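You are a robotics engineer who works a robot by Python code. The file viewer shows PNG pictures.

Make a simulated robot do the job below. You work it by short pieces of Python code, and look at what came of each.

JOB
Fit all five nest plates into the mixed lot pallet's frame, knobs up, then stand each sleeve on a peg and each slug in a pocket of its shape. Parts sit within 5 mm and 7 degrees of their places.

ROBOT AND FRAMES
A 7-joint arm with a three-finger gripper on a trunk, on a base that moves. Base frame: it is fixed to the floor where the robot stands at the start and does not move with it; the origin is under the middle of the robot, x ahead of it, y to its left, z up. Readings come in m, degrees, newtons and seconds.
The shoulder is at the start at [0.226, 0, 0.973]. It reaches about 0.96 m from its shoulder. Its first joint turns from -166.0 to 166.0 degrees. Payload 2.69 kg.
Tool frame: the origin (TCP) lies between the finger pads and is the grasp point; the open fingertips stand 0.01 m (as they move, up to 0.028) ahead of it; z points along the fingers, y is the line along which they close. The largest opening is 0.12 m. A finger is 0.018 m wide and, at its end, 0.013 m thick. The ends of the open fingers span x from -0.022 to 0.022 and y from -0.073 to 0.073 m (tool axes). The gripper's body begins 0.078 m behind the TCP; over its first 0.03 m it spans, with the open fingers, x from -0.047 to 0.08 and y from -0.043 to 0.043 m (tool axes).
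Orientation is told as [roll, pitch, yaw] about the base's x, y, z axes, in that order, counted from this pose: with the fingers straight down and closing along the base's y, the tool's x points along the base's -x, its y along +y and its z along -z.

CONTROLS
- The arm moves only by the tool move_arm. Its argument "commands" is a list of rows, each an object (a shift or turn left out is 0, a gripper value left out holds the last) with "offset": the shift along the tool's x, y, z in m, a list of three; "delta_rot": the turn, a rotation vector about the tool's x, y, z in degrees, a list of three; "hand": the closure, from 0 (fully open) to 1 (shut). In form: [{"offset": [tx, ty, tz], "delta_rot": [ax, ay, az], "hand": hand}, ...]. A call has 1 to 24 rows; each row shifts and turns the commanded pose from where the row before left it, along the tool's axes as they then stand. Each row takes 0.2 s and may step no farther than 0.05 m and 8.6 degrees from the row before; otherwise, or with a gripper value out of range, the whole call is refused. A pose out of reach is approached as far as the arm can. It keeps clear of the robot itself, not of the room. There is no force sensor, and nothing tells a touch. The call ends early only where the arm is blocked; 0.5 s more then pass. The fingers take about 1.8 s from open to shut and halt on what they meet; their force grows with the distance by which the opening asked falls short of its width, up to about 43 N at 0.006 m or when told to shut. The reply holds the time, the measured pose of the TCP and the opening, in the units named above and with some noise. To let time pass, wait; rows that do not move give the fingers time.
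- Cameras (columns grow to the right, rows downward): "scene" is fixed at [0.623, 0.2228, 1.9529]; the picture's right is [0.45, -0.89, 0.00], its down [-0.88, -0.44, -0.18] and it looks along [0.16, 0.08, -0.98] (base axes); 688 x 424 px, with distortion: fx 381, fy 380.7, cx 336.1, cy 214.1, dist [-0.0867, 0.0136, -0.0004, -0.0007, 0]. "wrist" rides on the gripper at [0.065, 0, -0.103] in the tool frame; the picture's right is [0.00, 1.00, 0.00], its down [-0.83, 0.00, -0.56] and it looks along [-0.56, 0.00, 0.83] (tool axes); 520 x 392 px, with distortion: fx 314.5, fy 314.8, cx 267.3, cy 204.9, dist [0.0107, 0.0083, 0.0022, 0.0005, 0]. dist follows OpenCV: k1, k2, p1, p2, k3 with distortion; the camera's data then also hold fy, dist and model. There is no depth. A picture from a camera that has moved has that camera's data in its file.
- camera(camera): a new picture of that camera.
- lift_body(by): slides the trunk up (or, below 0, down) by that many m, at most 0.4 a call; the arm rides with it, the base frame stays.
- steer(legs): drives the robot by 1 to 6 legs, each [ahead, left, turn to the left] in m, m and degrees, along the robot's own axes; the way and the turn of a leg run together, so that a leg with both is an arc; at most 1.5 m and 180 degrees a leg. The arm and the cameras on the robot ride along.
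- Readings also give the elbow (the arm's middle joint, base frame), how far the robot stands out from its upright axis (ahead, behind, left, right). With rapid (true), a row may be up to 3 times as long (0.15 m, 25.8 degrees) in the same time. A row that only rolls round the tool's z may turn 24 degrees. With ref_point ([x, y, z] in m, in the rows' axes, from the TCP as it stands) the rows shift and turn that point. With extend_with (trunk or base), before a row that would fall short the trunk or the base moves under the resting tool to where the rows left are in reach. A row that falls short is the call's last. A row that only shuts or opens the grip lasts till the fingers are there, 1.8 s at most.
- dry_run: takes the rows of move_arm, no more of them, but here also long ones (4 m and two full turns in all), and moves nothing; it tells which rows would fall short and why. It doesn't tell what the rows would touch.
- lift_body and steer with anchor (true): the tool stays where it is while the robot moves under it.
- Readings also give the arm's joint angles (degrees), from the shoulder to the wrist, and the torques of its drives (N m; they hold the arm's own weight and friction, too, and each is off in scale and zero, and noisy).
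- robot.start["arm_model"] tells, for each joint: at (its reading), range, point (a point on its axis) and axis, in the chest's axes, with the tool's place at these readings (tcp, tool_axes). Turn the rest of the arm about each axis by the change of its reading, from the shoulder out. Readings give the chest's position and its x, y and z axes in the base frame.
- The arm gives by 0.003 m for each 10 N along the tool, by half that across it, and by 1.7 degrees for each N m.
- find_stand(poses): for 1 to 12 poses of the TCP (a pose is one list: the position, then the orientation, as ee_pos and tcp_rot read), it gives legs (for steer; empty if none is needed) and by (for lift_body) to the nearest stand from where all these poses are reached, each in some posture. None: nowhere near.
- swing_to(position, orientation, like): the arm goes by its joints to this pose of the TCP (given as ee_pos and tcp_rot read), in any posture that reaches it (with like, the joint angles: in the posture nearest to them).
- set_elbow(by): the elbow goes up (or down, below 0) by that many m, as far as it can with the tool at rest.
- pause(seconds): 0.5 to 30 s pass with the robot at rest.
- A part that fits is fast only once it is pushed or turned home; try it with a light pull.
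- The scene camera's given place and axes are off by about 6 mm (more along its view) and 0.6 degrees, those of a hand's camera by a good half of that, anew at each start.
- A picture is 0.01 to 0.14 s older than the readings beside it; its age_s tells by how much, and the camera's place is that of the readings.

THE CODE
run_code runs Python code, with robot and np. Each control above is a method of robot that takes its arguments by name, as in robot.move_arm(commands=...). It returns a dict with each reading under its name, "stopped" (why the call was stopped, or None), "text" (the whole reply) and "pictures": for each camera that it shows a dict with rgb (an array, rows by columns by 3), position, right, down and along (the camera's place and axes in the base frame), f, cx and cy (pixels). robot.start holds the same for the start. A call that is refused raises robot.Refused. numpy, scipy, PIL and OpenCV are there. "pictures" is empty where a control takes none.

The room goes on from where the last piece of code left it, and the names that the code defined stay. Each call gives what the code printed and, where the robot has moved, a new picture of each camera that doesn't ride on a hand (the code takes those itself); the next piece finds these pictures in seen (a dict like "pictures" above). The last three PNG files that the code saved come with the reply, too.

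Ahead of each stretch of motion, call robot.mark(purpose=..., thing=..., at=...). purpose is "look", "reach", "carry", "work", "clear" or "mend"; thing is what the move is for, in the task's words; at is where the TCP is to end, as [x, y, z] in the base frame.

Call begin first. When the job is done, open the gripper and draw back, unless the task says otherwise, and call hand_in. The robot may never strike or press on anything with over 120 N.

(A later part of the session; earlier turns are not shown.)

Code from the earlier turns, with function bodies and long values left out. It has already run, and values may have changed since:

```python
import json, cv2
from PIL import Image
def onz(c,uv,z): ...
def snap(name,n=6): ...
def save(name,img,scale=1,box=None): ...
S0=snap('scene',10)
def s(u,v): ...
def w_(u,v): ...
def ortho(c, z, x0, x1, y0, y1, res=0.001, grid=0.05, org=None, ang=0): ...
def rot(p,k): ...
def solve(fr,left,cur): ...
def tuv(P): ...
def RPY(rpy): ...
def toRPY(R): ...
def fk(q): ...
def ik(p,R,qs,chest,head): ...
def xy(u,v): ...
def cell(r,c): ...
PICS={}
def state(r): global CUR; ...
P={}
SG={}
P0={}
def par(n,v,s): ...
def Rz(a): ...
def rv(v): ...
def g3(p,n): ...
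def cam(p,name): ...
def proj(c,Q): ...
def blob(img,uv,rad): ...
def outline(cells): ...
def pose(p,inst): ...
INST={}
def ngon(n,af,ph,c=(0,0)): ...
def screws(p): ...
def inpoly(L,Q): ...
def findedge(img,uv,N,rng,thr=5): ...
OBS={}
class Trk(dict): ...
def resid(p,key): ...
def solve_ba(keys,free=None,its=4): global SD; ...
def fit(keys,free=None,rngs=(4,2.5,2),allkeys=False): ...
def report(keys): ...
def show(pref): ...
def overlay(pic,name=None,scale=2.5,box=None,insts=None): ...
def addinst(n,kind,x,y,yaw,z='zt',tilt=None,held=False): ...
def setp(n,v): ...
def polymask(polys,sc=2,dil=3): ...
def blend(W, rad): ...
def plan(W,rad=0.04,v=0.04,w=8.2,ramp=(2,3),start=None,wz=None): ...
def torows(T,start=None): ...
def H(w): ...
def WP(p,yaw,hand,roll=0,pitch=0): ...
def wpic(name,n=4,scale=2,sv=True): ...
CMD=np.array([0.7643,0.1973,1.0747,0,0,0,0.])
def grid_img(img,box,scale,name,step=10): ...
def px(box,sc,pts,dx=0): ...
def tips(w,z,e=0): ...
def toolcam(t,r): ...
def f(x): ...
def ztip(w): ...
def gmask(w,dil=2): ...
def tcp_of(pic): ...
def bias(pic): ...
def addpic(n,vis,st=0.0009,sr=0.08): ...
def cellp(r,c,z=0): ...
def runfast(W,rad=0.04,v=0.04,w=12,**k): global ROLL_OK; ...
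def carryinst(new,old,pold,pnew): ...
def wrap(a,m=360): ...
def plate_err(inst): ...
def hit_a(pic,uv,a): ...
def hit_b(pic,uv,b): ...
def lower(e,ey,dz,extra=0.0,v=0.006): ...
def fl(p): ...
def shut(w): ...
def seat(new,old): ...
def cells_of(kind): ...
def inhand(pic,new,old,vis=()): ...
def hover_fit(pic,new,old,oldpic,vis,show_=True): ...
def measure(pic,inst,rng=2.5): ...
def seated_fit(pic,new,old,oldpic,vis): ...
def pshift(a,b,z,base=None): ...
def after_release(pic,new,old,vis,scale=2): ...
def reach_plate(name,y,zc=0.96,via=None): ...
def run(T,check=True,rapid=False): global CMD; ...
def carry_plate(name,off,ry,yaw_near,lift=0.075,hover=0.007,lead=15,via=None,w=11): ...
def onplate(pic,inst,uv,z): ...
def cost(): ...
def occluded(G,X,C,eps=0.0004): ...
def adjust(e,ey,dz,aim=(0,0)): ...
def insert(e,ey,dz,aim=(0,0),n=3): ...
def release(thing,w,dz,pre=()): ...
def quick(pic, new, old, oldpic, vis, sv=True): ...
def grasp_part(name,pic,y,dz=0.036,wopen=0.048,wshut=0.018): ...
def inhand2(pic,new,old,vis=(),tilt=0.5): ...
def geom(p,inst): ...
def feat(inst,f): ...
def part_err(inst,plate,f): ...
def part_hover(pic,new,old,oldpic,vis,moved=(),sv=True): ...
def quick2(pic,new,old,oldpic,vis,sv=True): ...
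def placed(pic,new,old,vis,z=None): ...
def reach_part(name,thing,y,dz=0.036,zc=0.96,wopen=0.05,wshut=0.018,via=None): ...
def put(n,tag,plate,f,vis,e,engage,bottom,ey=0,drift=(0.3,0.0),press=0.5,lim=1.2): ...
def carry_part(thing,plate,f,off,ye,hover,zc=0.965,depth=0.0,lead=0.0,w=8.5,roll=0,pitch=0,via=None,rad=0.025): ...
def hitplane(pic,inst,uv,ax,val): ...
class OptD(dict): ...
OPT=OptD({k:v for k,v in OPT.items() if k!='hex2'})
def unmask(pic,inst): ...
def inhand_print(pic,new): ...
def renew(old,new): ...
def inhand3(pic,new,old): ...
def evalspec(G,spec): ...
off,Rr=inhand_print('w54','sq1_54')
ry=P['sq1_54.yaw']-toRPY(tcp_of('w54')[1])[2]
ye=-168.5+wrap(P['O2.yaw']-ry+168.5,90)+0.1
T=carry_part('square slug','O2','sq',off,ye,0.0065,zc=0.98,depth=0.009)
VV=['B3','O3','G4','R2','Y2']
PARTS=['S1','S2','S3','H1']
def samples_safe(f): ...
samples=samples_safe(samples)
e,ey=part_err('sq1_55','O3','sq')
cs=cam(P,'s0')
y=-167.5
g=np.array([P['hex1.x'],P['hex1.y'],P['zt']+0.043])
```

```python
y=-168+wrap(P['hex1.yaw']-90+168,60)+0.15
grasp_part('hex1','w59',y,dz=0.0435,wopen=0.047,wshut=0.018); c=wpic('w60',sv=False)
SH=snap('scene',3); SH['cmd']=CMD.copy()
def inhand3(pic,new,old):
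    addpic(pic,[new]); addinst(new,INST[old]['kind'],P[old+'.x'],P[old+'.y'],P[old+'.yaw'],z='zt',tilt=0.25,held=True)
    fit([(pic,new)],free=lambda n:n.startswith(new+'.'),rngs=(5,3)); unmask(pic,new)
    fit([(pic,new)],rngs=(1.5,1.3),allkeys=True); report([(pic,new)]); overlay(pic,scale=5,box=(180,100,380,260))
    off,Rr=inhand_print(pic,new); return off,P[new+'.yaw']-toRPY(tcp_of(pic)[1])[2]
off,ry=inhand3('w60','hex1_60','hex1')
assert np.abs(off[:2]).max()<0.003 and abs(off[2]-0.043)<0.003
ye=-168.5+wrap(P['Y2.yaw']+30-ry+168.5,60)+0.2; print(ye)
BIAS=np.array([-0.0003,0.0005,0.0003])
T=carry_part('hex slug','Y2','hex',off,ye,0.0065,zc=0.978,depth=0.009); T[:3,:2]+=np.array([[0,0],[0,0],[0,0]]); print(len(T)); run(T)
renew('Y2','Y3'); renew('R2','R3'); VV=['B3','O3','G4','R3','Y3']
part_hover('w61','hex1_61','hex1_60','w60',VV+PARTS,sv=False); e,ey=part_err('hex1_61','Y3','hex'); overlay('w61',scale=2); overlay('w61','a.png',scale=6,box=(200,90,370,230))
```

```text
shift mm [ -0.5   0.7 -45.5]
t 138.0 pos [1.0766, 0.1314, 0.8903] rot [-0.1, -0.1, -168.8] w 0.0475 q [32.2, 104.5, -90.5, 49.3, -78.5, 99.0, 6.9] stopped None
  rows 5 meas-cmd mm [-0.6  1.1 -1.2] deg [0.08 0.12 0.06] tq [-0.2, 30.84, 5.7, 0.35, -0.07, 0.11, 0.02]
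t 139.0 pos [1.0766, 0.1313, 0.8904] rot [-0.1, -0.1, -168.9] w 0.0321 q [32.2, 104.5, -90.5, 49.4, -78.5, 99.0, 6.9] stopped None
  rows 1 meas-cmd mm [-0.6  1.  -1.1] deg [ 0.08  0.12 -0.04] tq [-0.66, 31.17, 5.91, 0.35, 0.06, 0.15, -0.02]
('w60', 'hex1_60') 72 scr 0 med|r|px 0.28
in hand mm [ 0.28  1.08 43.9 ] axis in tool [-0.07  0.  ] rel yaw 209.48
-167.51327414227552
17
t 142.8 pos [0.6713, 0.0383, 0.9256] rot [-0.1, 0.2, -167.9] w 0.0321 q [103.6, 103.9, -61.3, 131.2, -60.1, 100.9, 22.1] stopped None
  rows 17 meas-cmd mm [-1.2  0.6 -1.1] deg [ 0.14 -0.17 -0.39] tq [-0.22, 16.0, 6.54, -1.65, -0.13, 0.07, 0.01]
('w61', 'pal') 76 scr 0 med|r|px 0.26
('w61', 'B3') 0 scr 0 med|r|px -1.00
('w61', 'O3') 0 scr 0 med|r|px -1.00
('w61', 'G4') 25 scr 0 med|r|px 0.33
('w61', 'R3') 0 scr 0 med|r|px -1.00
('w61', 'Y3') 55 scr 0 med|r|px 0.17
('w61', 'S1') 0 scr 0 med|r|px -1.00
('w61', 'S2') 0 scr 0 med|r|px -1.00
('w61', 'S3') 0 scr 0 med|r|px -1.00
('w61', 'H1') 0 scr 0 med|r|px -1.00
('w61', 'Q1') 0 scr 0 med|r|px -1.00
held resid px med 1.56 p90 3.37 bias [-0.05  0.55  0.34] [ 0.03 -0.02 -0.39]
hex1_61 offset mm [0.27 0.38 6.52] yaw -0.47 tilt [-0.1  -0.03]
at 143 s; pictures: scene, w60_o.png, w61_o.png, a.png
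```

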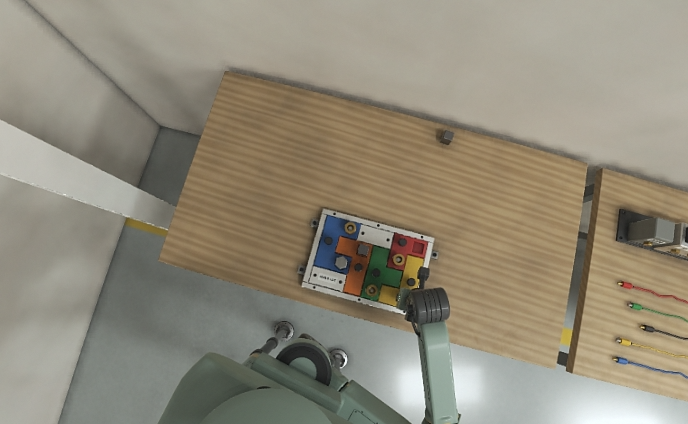

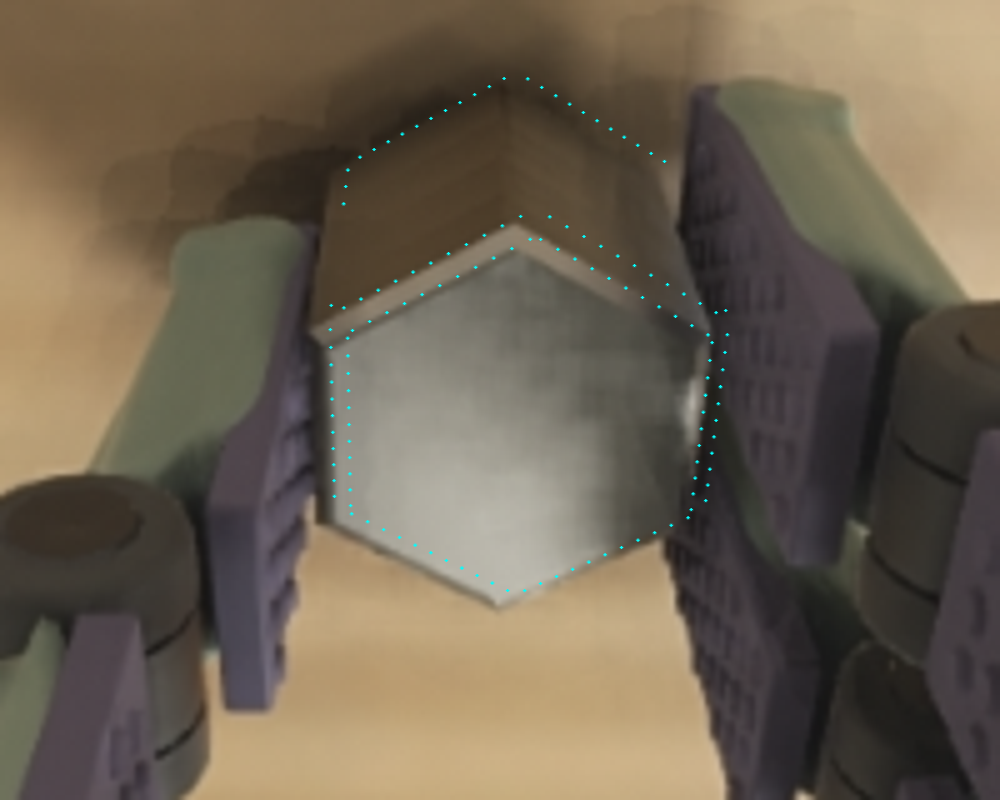

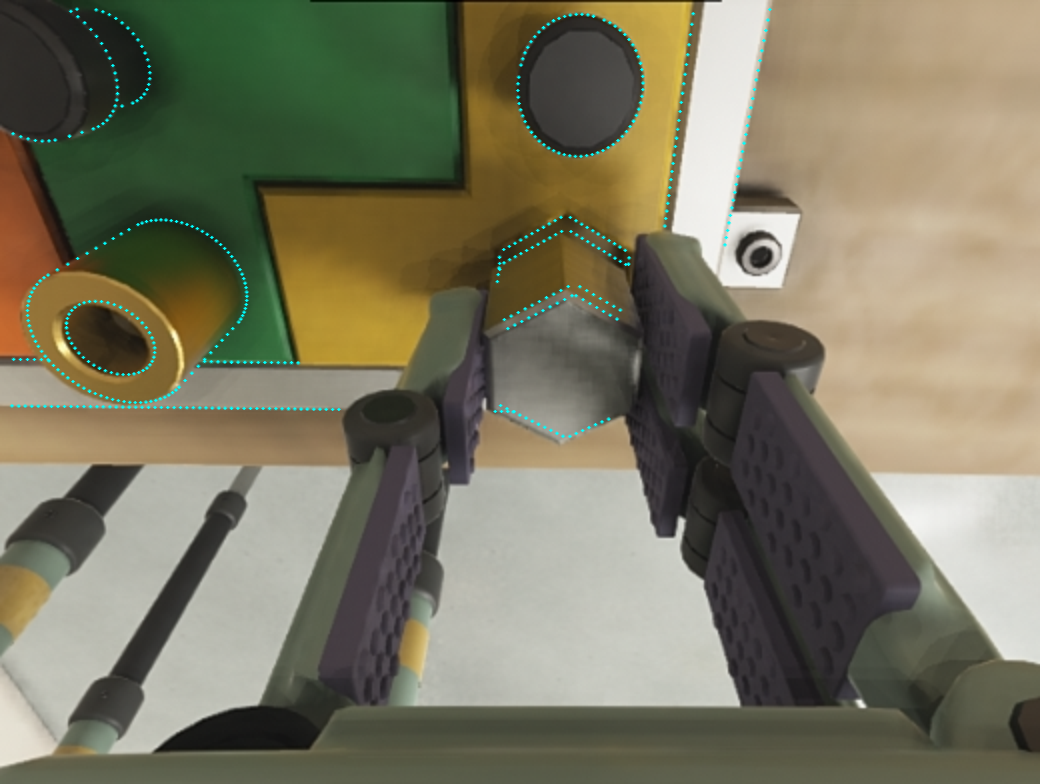

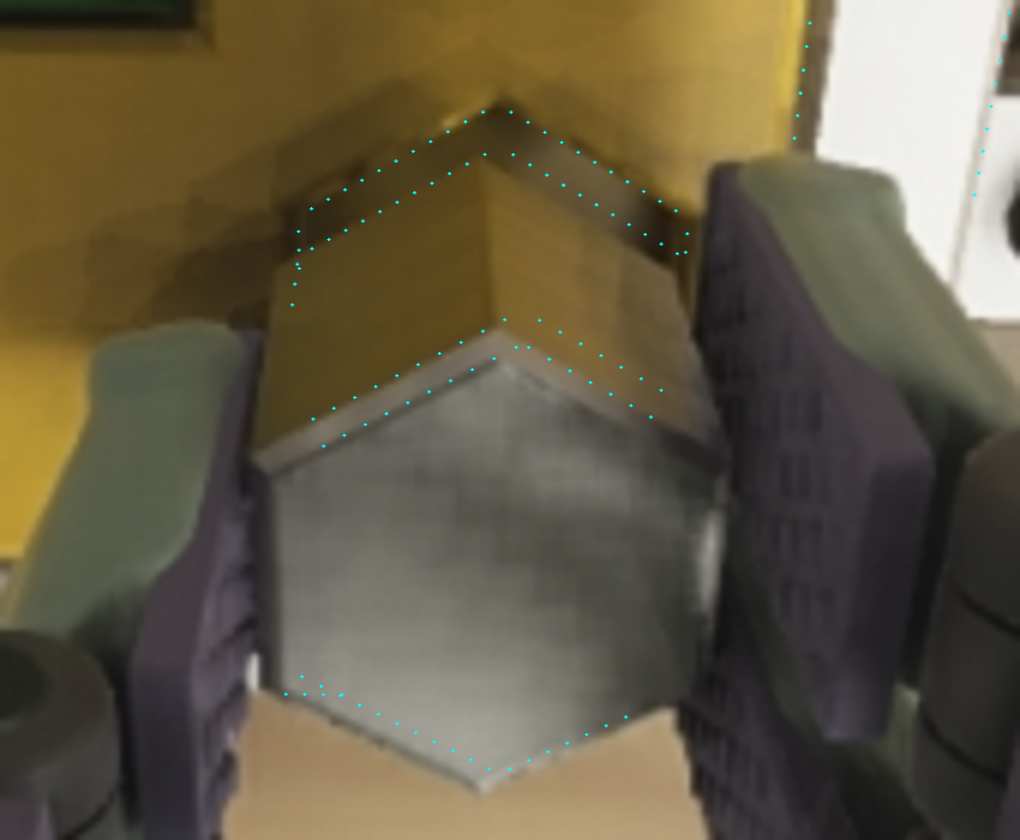

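```python
del OBS[('w60','hex1_60')]
for i in range(3): P['w60.t%d'%i]=P0['w60.t%d'%i]; P['w60.r%d'%i]=0
solve_ba(list(OBS),its=3)
inhand_print('w49','hex2_49')
carryinst('tmp','hex2_49','w49','w60')
for q in ('x','y','yaw'): setp('hex1_60.'+q,P['tmp.'+q])
P['hex1_60.rx']=P['hex1_60.ry']=0; P['w60.t2']+=P['zt']-P['tmp.z']
fit([('w60','hex1_60')],rngs=(1.3,1.3),allkeys=True); report([('w60','hex1_60')]); off,Rr=inhand_print('w60','hex1_60')
carryinst('hex1_61','hex1_60','w60','w61')
fit([('w61','pal'),('w61','Y3'),('w61','G4')],rngs=(2,2),allkeys=True); carryinst('hex1_61','hex1_60','w60','w61')
e,ey=part_err('hex1_61','Y3','hex'); plate_err('Y3'); overlay('w61','a.png',scale=6,box=(200,90,370,230)); overlay('w60',scale=5,box=(180,100,380,260))
```

```text
in hand mm [ 4.000e-02 -5.900e-01  4.208e+01] axis in tool [-0.26 -0.  ] rel yaw 89.76
('w60', 'hex1_60') 97 scr 0 med|r|px 0.24
in hand mm [-0.08 -0.59 42.01] axis in tool [ 0.09 -0.  ] rel yaw 89.83
hex1_61 offset mm [-0.1   2.07  8.51] yaw -0.1 tilt [ 0.07 -0.02]
Y3 offset in pallet axes mm [-0.41  0.   -8.31] yaw 0.23 tilt [0, 0]
at 143 s; pictures: a.png, w60_o.png
```

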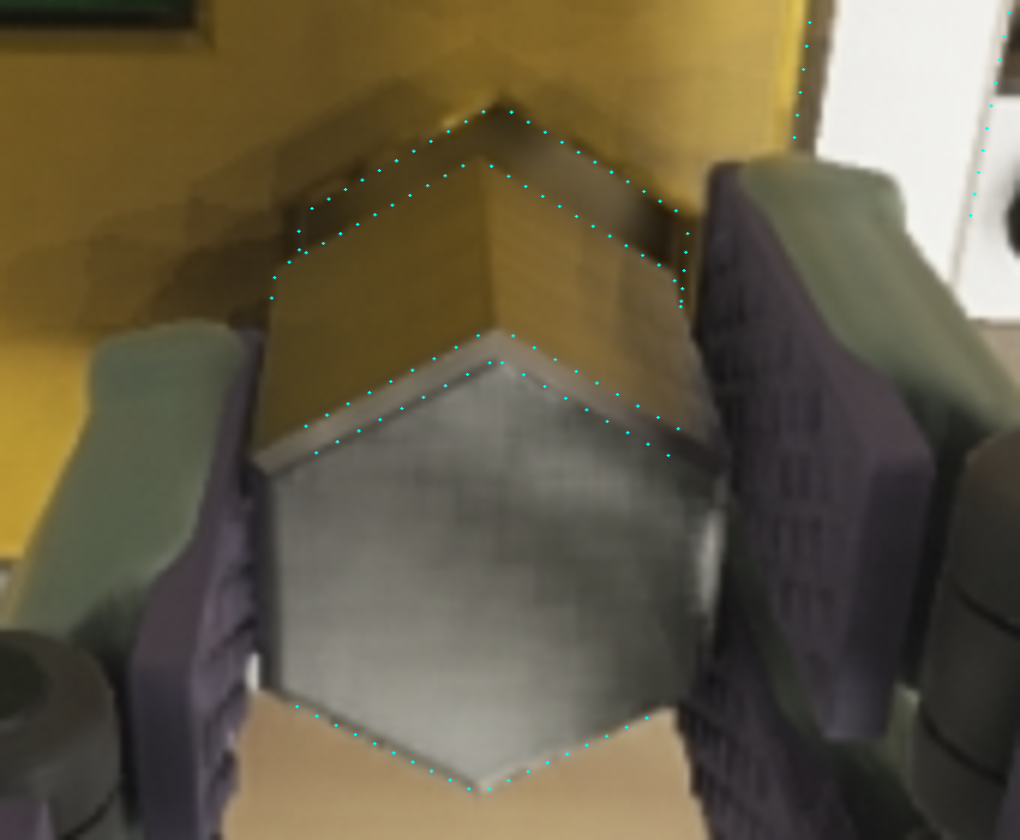

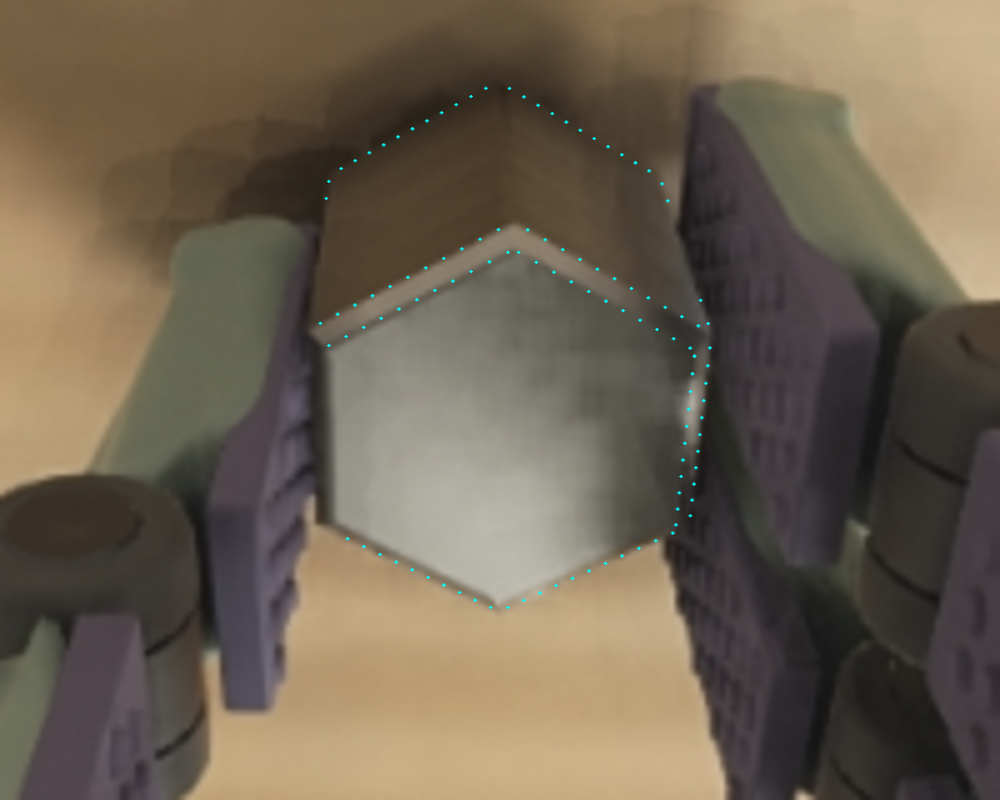

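```python
adjust(e,ey,0.0055)
SG['Y3.x']=SG['Y3.y']=0.0006
part_hover('w62','hex1_62','hex1_61','w61',VV+PARTS,sv=False); e,ey=part_err('hex1_62','Y3','hex'); plate_err('Y3'); overlay('w62','a.png',scale=6,box=(200,90,370,230)); save('b.png',PICS['w62']['rgb']*1.3,10,(230,100,330,160))
```

```text
t 143.6 pos [0.6727, 0.0381, 0.92] rot [-0.1, 0.1, -167.4] w 0.0321 q [103.7, 103.3, -62.0, 131.6, -61.1, 100.7, 21.5] stopped None
  rows 2 meas-cmd mm [-0.3  2.4 -1.2] deg [ 0.12 -0.08  0.01] tq [-1.05, 16.12, 6.23, -1.27, -0.16, 0.07, 0.0]
('w62', 'pal') 73 scr 0 med|r|px 0.36
('w62', 'B3') 0 scr 0 med|r|px -1.00
('w62', 'O3') 0 scr 0 med|r|px -1.00
('w62', 'G4') 21 scr 0 med|r|px 0.27
('w62', 'R3') 0 scr 0 med|r|px -1.00
('w62', 'Y3') 55 scr 0 med|r|px 0.17
('w62', 'S1') 0 scr 0 med|r|px -1.00
('w62', 'S2') 0 scr 0 med|r|px -1.00
('w62', 'S3') 0 scr 0 med|r|px -1.00
('w62', 'H1') 0 scr 0 med|r|px -1.00
('w62', 'Q1') 0 scr 0 med|r|px -1.00
held resid px med 0.34 p90 1.90 bias [-0.19  0.3  -0.1 ] [-0.01 -0.01  0.01]
hex1_62 offset mm [-0.23 -0.13  2.63] yaw 0.45 tilt [0.06 0.02]
Y3 offset in pallet axes mm [-0.4  -0.06 -8.3 ] yaw 0.2 tilt [0, 0]
at 144 s; pictures: scene, a.png, b.png
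```

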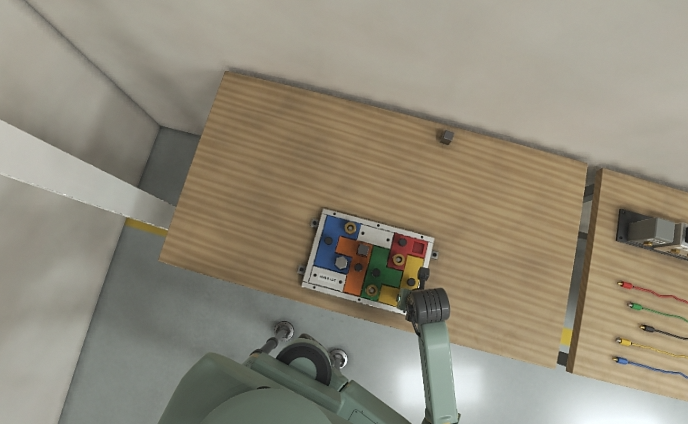

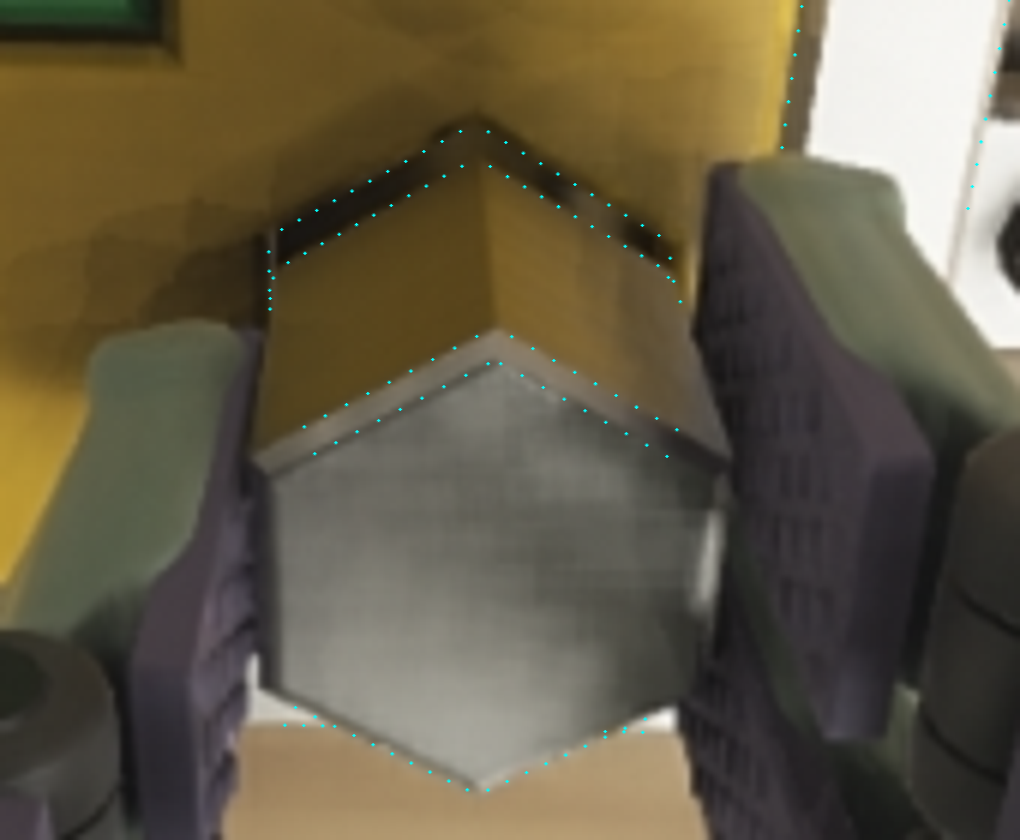

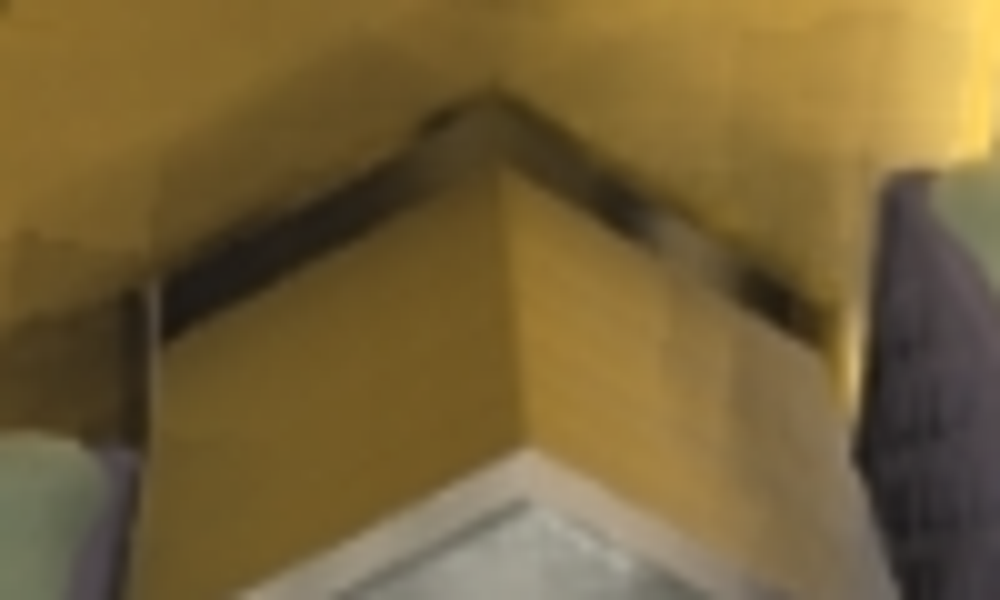

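```python
put(62,'hex1','Y3','hex',VV,e,-3.5,-9.3,ey=ey*0.5,drift=(0.2,0),lim=0.95)
```

```text
t 144.6 pos [0.6707, 0.0369, 0.9154] rot [-0.2, 0.2, -167.9] w 0.0321 q [103.7, 103.0, -62.9, 132.1, -61.8, 100.1, 22.1] stopped None
  rows 3 meas-cmd mm [-2.7  1.   0.3] deg [ 0.24 -0.15 -0.26] tq [-0.42, 15.89, 6.48, -1.42, -0.15, 0.07, 0.0]
held resid px med 0.63 p90 2.50 bias change mm [-0.05  0.12 -0.43] deg [ 0.09 -0.08 -0.22]
hex1_63 offset mm [ 0.26  0.17 -3.93] yaw 0.0 tilt [-0.04 -0.04]
t 145.3 pos [0.6726, 0.0369, 0.9103] rot [-0.2, 0.1, -168.0] w 0.0321 q [103.7, 102.7, -63.6, 132.4, -62.4, 99.8, 22.1] stopped None
  rows 2 meas-cmd mm [-0.7  1.1  1.1] deg [ 0.22 -0.06 -0.36] tq [-0.84, 16.16, 5.68, -1.44, -0.49, 0.27, -0.06]
held resid px med 0.58 p90 0.90 bias change mm [ 0.3  -0.19  1.45] deg [-0.03  0.18 -0.15]
hex1_64 offset mm [ 0.25 -0.15 -8.35] yaw -0.14 tilt [ 0.15 -0.06]
at 145 s; pictures: scene, w64.png
```

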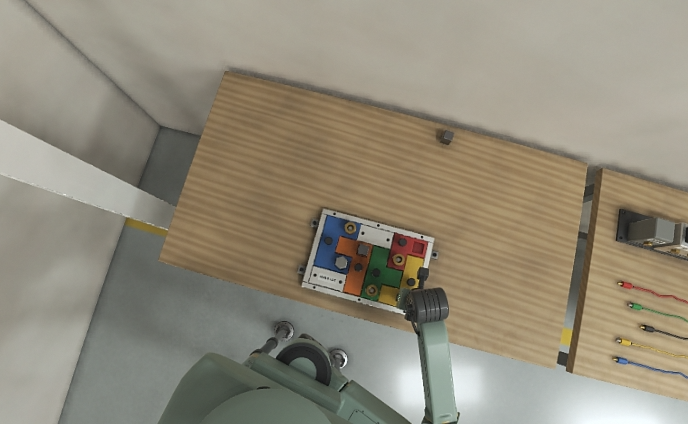

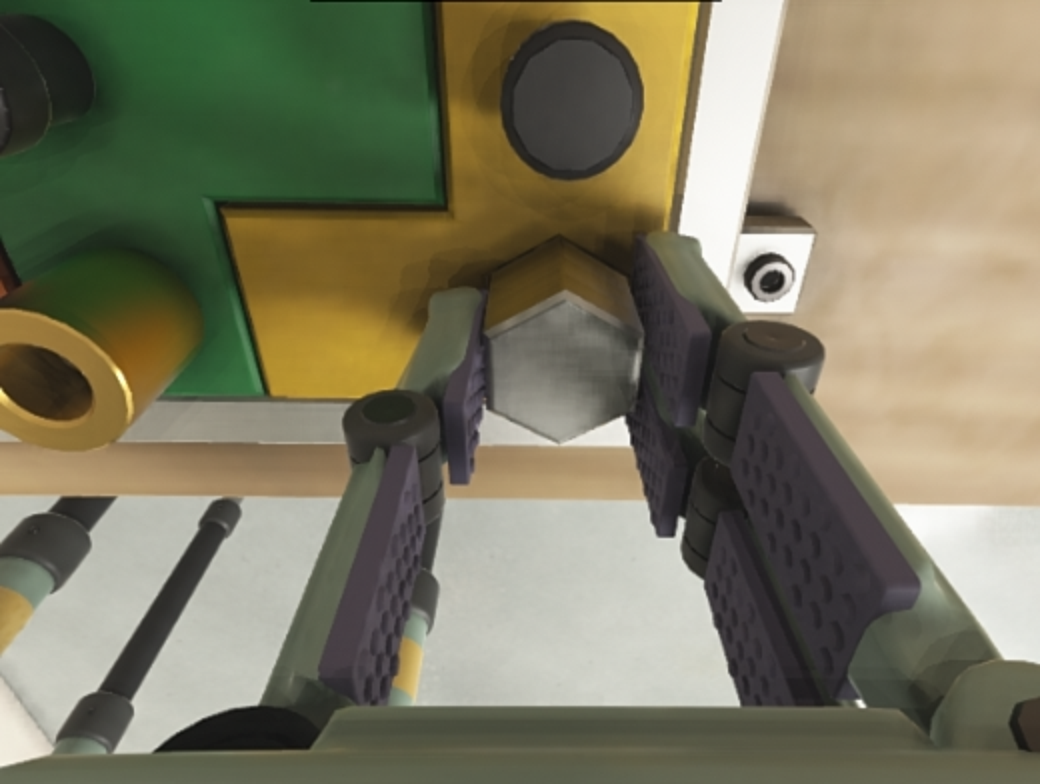

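```python
release('hex slug',0.046,0.048)
placed('w65','H2','hex1_64',VV+PARTS); part_err('H2','Y3','hex'); PARTS.append('H2'); OPT['H2']=dict(tags=['none'])
SN=snap('scene',4); cs=cam(P,'s0')
def handover(img,p_,R_,box,sc=9):
    im=np.array(Image.fromarray(np.clip(img*1.3,0,255).astype(np.uint8)).crop(box).resize(((box[2]-box[0])*sc,(box[3]-box[1])*sc),Image.BICUBIC))
    for z,col in((-0.10,(0,255,255)),(-0.14,(255,0,0))):
        for x in (0.065,0.08,0.095,0.11):
            u=proj(cs,np.array([[x,-0.02,z],[x,0.02,z]])@R_.T+p_); u=((u-box[:2]+.5)*sc).astype(int); cv2.line(im,tuple(u[0].tolist()),tuple(u[1].tolist()),col,1)
    return im
a=handover(S0['rgb'],np.array([0.5744,-0.012,1.0745]),RPY([0,0,0]),(395,344,475,424)); b=handover(SN['rgb'],CMD[:3],RPY(CMD[3:6]),(395,250,475,330))
Image.fromarray(np.hstack([a,b])).save('a.png')
```

```text
t 147.1 pos [0.672, 0.0371, 0.9579] rot [-0.2, 0.1, -168.0] w 0.0454 q [103.2, 106.0, -57.9, 127.9, -56.8, 103.3, 21.4] stopped None
  rows 5 meas-cmd mm [-1.3  1.3  0.7] deg [ 0.22 -0.06 -0.36] tq [-1.04, 16.19, 5.69, -1.71, -0.07, 0.21, -0.01]
('w65', 'pal') 105 scr 0 med|r|px 0.34
('w65', 'B3') 0 scr 0 med|r|px -1.00
('w65', 'O3') 0 scr 0 med|r|px -1.00
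('w65', 'G4') 31 scr 0 med|r|px 0.27
('w65', 'R3') 0 scr 0 med|r|px -1.00
('w65', 'Y3') 48 scr 0 med|r|px 0.27
('w65', 'S1') 0 scr 0 med|r|px -1.00
('w65', 'S2') 0 scr 0 med|r|px -1.00
('w65', 'S3') 0 scr 0 med|r|px -1.00
('w65', 'H1') 0 scr 0 med|r|px -1.00
('w65', 'Q1') 0 scr 0 med|r|px -1.00
('w65', 'H2') 88 scr 0 med|r|px 0.38
H2 offset mm [-0.31 -0.41 -8.5 ] yaw -0.15 tilt [0.29 0.02]
at 147 s; pictures: scene, w65_o.png, a.png
```

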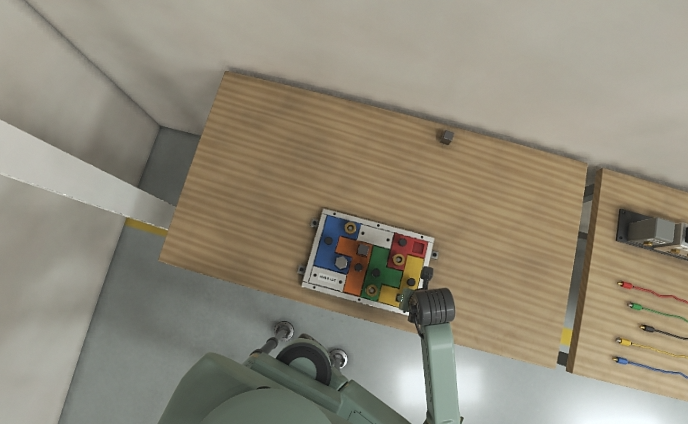

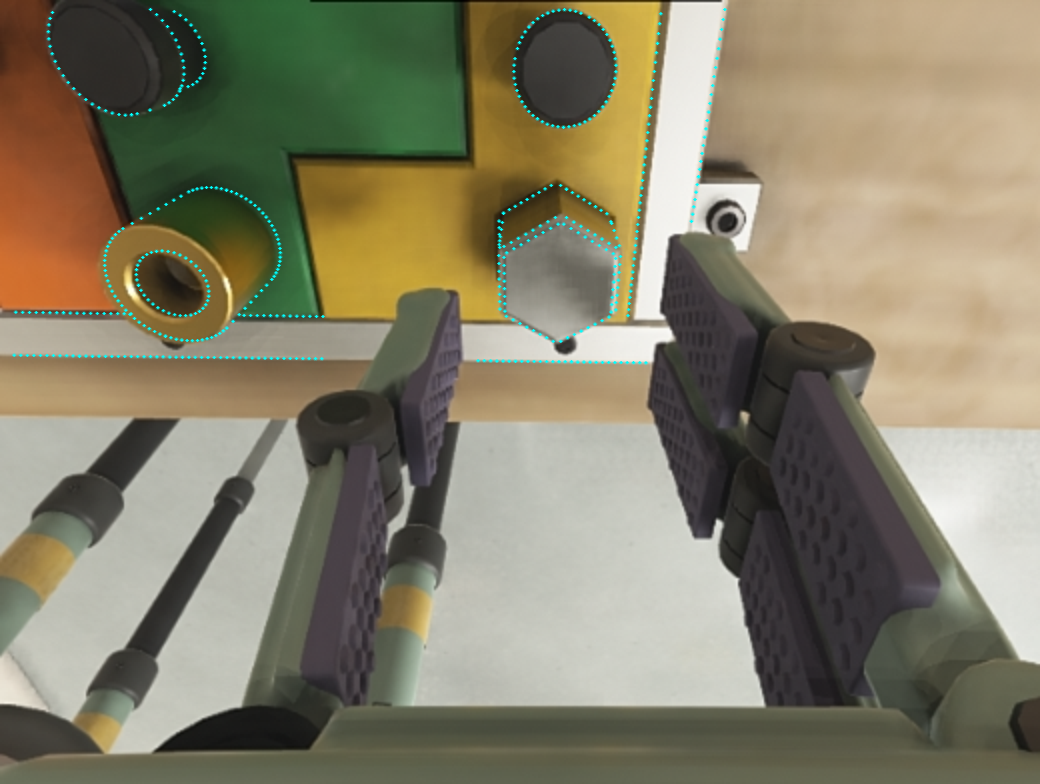

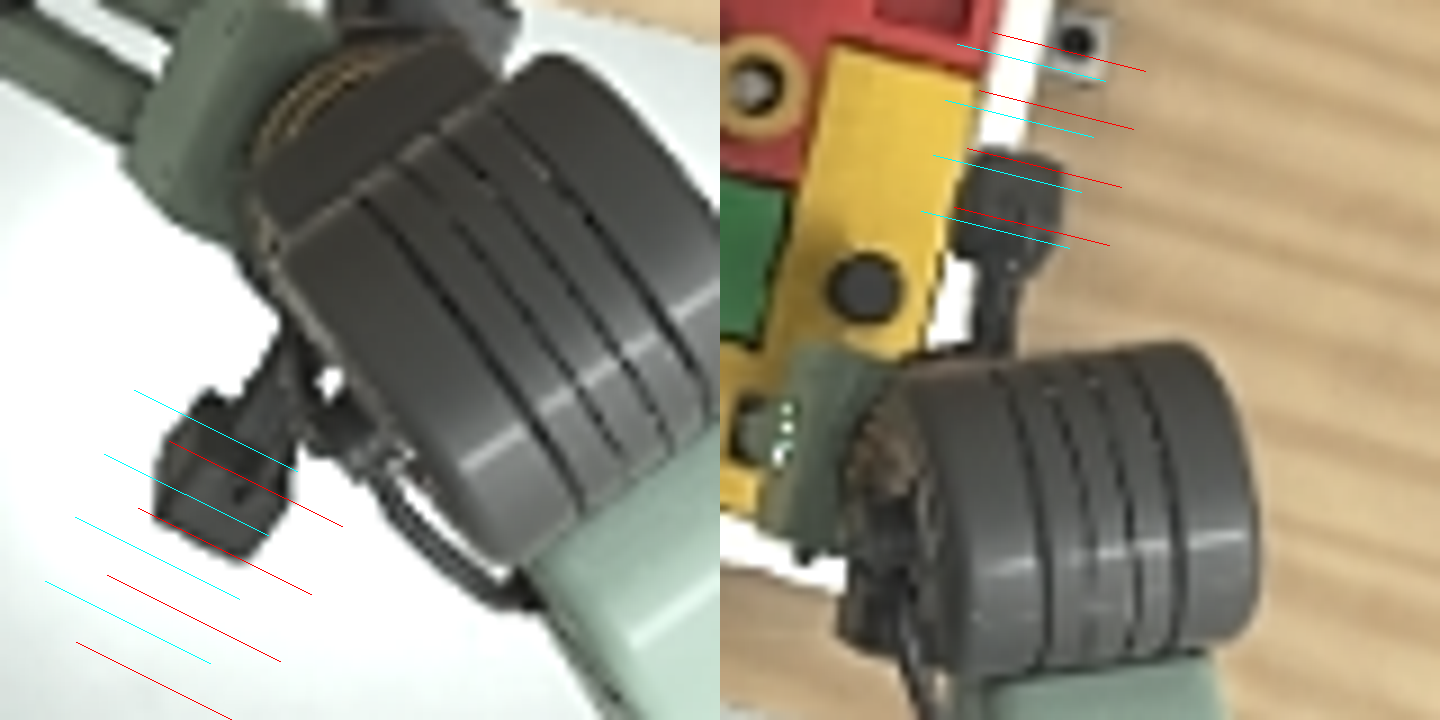

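```python
LEAN=30
def sq2_goal():
    yw=P['sq2.yaw']; n=np.array([np.cos(np.radians(yw)),np.sin(np.radians(yw)),0])
    return np.array([P['sq2.x'],P['sq2.y'],P['zt']])-0.011*n+[0,0,0.0505],yw-180
g,y=sq2_goal(); print(g,y)
for pose_ in (WP(g,y,0.5,0,LEAN),WP(g+[0,0,0.08],y,0.5,0,LEAN),WP(feat('R3','sq')+[0,-0.011,0.042],-78.6,0.5,0,LEAN)):
    q,e_,el=ik(pose_[:3],RPY(pose_[3:6]),np.array(CUR['joint angles']),np.array(CUR['chest position']),0); print(np.round(q),round(e_,2),np.round(el,2))
hv=g+[0,0,0.045]
T=plan([WP([0.92,0.08,0.985],-171,H(0.046),0,18),WP(hv+[-0.03,-0.003,0.025],y,H(0.048),0,LEAN),WP(hv,y,H(0.048),0,LEAN)],rad=[0.15,0.03],v=0.045,w=8,ramp=(2,3.5))
pts=np.array([[0.022,0.037,0.028],[0.022,-0.037,0.028],[0.08,0.02,-0.09],[0.08,-0.02,-0.09],[0.087,0.02,-0.11],[0.087,-0.02,-0.11],[0.05,0,-0.235],[-0.022,0.03,0.028]])
for t in T:
    X=pts@RPY(t[3:6]).T+t[:3]; print(np.round(t[:6],3),'max u %.3f min z %.3f'%(tuv(X)[:,0].max(),X[:,2].min()))
robot.mark(purpose='reach',thing='square slug',at=fl(g))
run(T); c=wpic('w66',sv=False); addpic('w66',['sq2'])
fit([('w66','sq2')],free=lambda n:n.startswith('sq2.'),rngs=(3,2,1.3)); report([('w66','sq2')]); show(['sq2.']); overlay('w66',scale=2); overlay('w66','a.png',scale=6,box=(200,130,370,270))
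```

```text
[1.15814815 0.12277683 0.89782083] -174.09591694147008
[ 42.  99. -83.  65. -94.  71.  19.] 0.0 [ 0.7  -0.    1.04]
[ 39. 106. -81.  57. -88.  77.  14.] 0.0 [0.71 0.02 1.08]
[ 75.  82. -60.  97. -62. 113. -67.] 0.0 [ 0.54 -0.13  0.94]
[ 6.88000e-01  3.80000e-02  9.59000e-01  0.00000e+00  1.08300e+00
 -1.67841e+02] max u 0.767 min z 0.930
[ 7.24000e-01  4.50000e-02  9.63000e-01  0.00000e+00  3.71200e+00
 -1.68332e+02] max u 0.799 min z 0.934
[ 7.6700e-01  5.3000e-02  9.6800e-01  0.0000e+00  6.8050e+00 -1.6891e+02] max u 0.835 min z 0.937
[ 8.0900e-01  6.0000e-02  9.7200e-01  0.0000e+00  9.8750e+00 -1.6949e+02] max u 0.872 min z 0.941
[ 8.51000e-01  6.80000e-02  9.76000e-01  0.00000e+00  1.28780e+01
 -1.70077e+02] max u 0.909 min z 0.944
[ 8.94000e-01  7.60000e-02  9.78000e-01  0.00000e+00  1.57970e+01
 -1.70671e+02] max u 0.946 min z 0.945
[ 9.37000e-01  8.30000e-02  9.79000e-01  0.00000e+00  1.86180e+01
 -1.71275e+02] max u 0.983 min z 0.946
[ 9.79000e-01  9.10000e-02  9.79000e-01  0.00000e+00  2.13180e+01
 -1.71889e+02] max u 1.021 min z 0.945
[ 1.02200e+00  9.90000e-02  9.77000e-01  0.00000e+00  2.38640e+01
 -1.72513e+02] max u 1.059 min z 0.942
[ 1.06400e+00  1.08000e-01  9.73000e-01  0.00000e+00  2.63100e+01
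 -1.73144e+02] max u 1.099 min z 0.938
[ 1.10700e+00  1.16000e-01  9.69000e-01  0.00000e+00  2.87320e+01
 -1.73769e+02] max u 1.144 min z 0.934
[ 1.1360e+00  1.2000e-01  9.5900e-01  0.0000e+00  2.9862e+01 -1.7406e+02] max u 1.174 min z 0.924
[ 1.15200e+00  1.22000e-01  9.48000e-01  0.00000e+00  3.00000e+01
 -1.74096e+02] max u 1.190 min z 0.912
[ 1.15800e+00  1.23000e-01  9.43000e-01  0.00000e+00  3.00000e+01
 -1.74096e+02] max u 1.196 min z 0.908
t 150.5 pos [1.158, 0.1228, 0.9429] rot [0.1, 30.3, -174.1] w 0.0479 q [40.9, 105.0, -85.1, 61.5, -87.5, 72.3, 16.8] stopped None
  rows 14 meas-cmd mm [-0.1  0.   0.1] deg [-0.06 -0.31 -0.05] tq [-0.97, 29.55, 6.85, -0.07, -0.47, -0.9, -0.02]
('w66', 'sq2') 81 scr 0 med|r|px 0.38
sq2.x=1.1698(0.0001); sq2.y=0.1249(0.0001); sq2.yaw=7.0442(0.3311)
at 151 s; pictures: scene, w66_o.png, a.png
```

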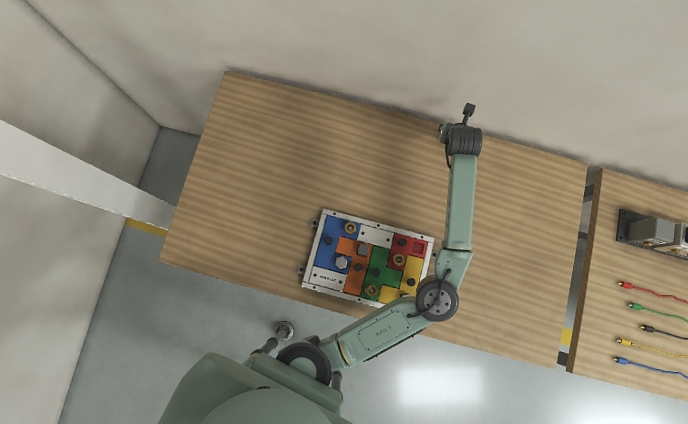

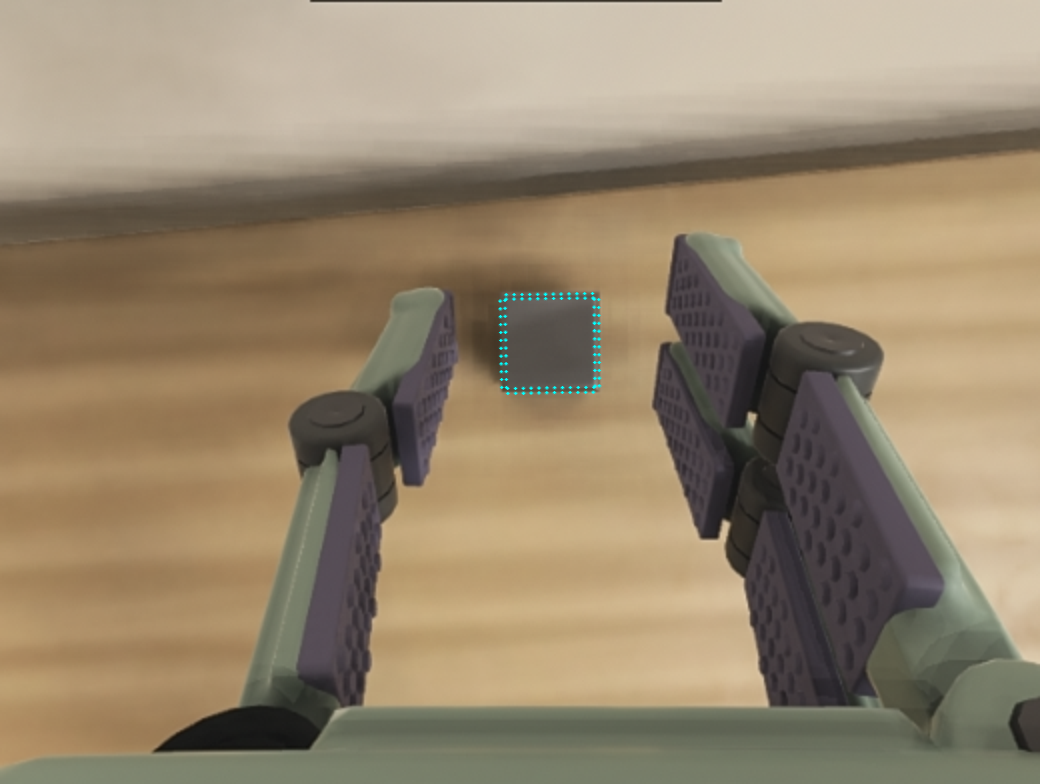

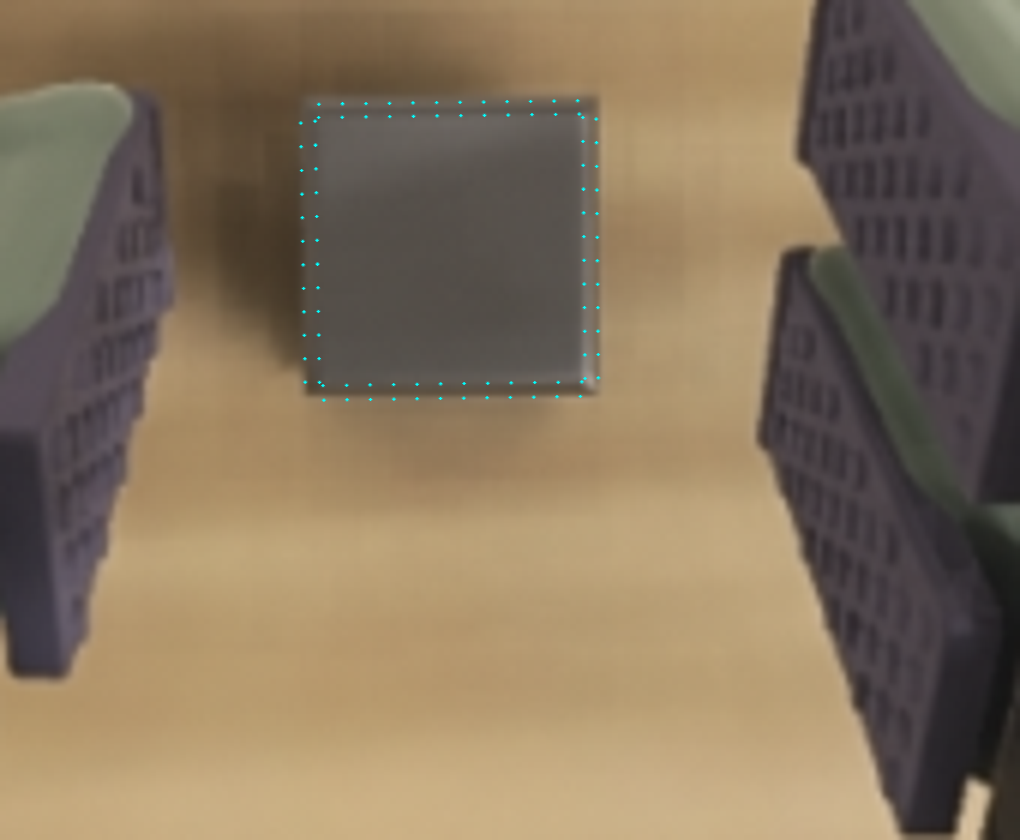

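```python
P['sq2.yaw']=6.3; P['sq2.x']+=0.0002
fit([('w66','sq2')],free=lambda n:n.startswith('sq2.'),rngs=(1.2,1.2)); show(['sq2.']); report([('w66','sq2')])
g,y=sq2_goal(); b,br=bias('w66'); print(b,br,g-b-CMD[:3],y); g=g-b; y-=br[2]
run(plan([WP(g+[0,0,0.027],y,H(0.046),0,LEAN),WP(g,y,H(0.044),0,LEAN)],rad=0.01,v=0.018))
shut(0.014); c=wpic('w67',sv=False)
addpic('w67',['sq2_67']); addinst('sq2_67','sq',P['sq2.x'],P['sq2.y'],P['sq2.yaw'],z='zt',tilt=0.01,held=True)
save('a.png',c['rgb']*1.3,6,(200,130,370,270)); overlay('w67',scale=6,box=(200,130,370,270))
```

```text
sq2.x=1.1699(0.0001); sq2.y=0.1249(0.0001); sq2.yaw=6.1395(0.3287)
('w66', 'sq2') 82 scr 0 med|r|px 0.33
[-0.00013188 -0.00060447  0.00023095] [-0.12168446 -0.2038152   0.08042326] [ 0.00096234  0.00154554 -0.04523095] -173.8604810809114
t 151.9 pos [1.159, 0.1232, 0.8977] rot [-0.2, 29.9, -174.1] w 0.044 q [42.0, 101.8, -87.2, 64.6, -89.6, 68.9, 18.7] stopped None
  rows 5 meas-cmd mm [-0.1 -1.1  0.1] deg [ 0.16  0.12 -0.06] tq [-0.41, 30.29, 7.61, 0.12, -0.36, -0.79, -0.02]
t 152.8 pos [1.159, 0.1231, 0.8978] rot [-0.3, 30.2, -174.1] w 0.028 q [42.0, 101.8, -87.2, 64.5, -89.6, 68.8, 18.7] stopped None
  rows 1 meas-cmd mm [-0.1 -1.2  0.2] deg [ 0.28 -0.17 -0.01] tq [-0.79, 29.62, 7.38, 0.39, -0.22, -0.77, -0.04]
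at 153 s; pictures: scene, a.png, w67_o.png
```

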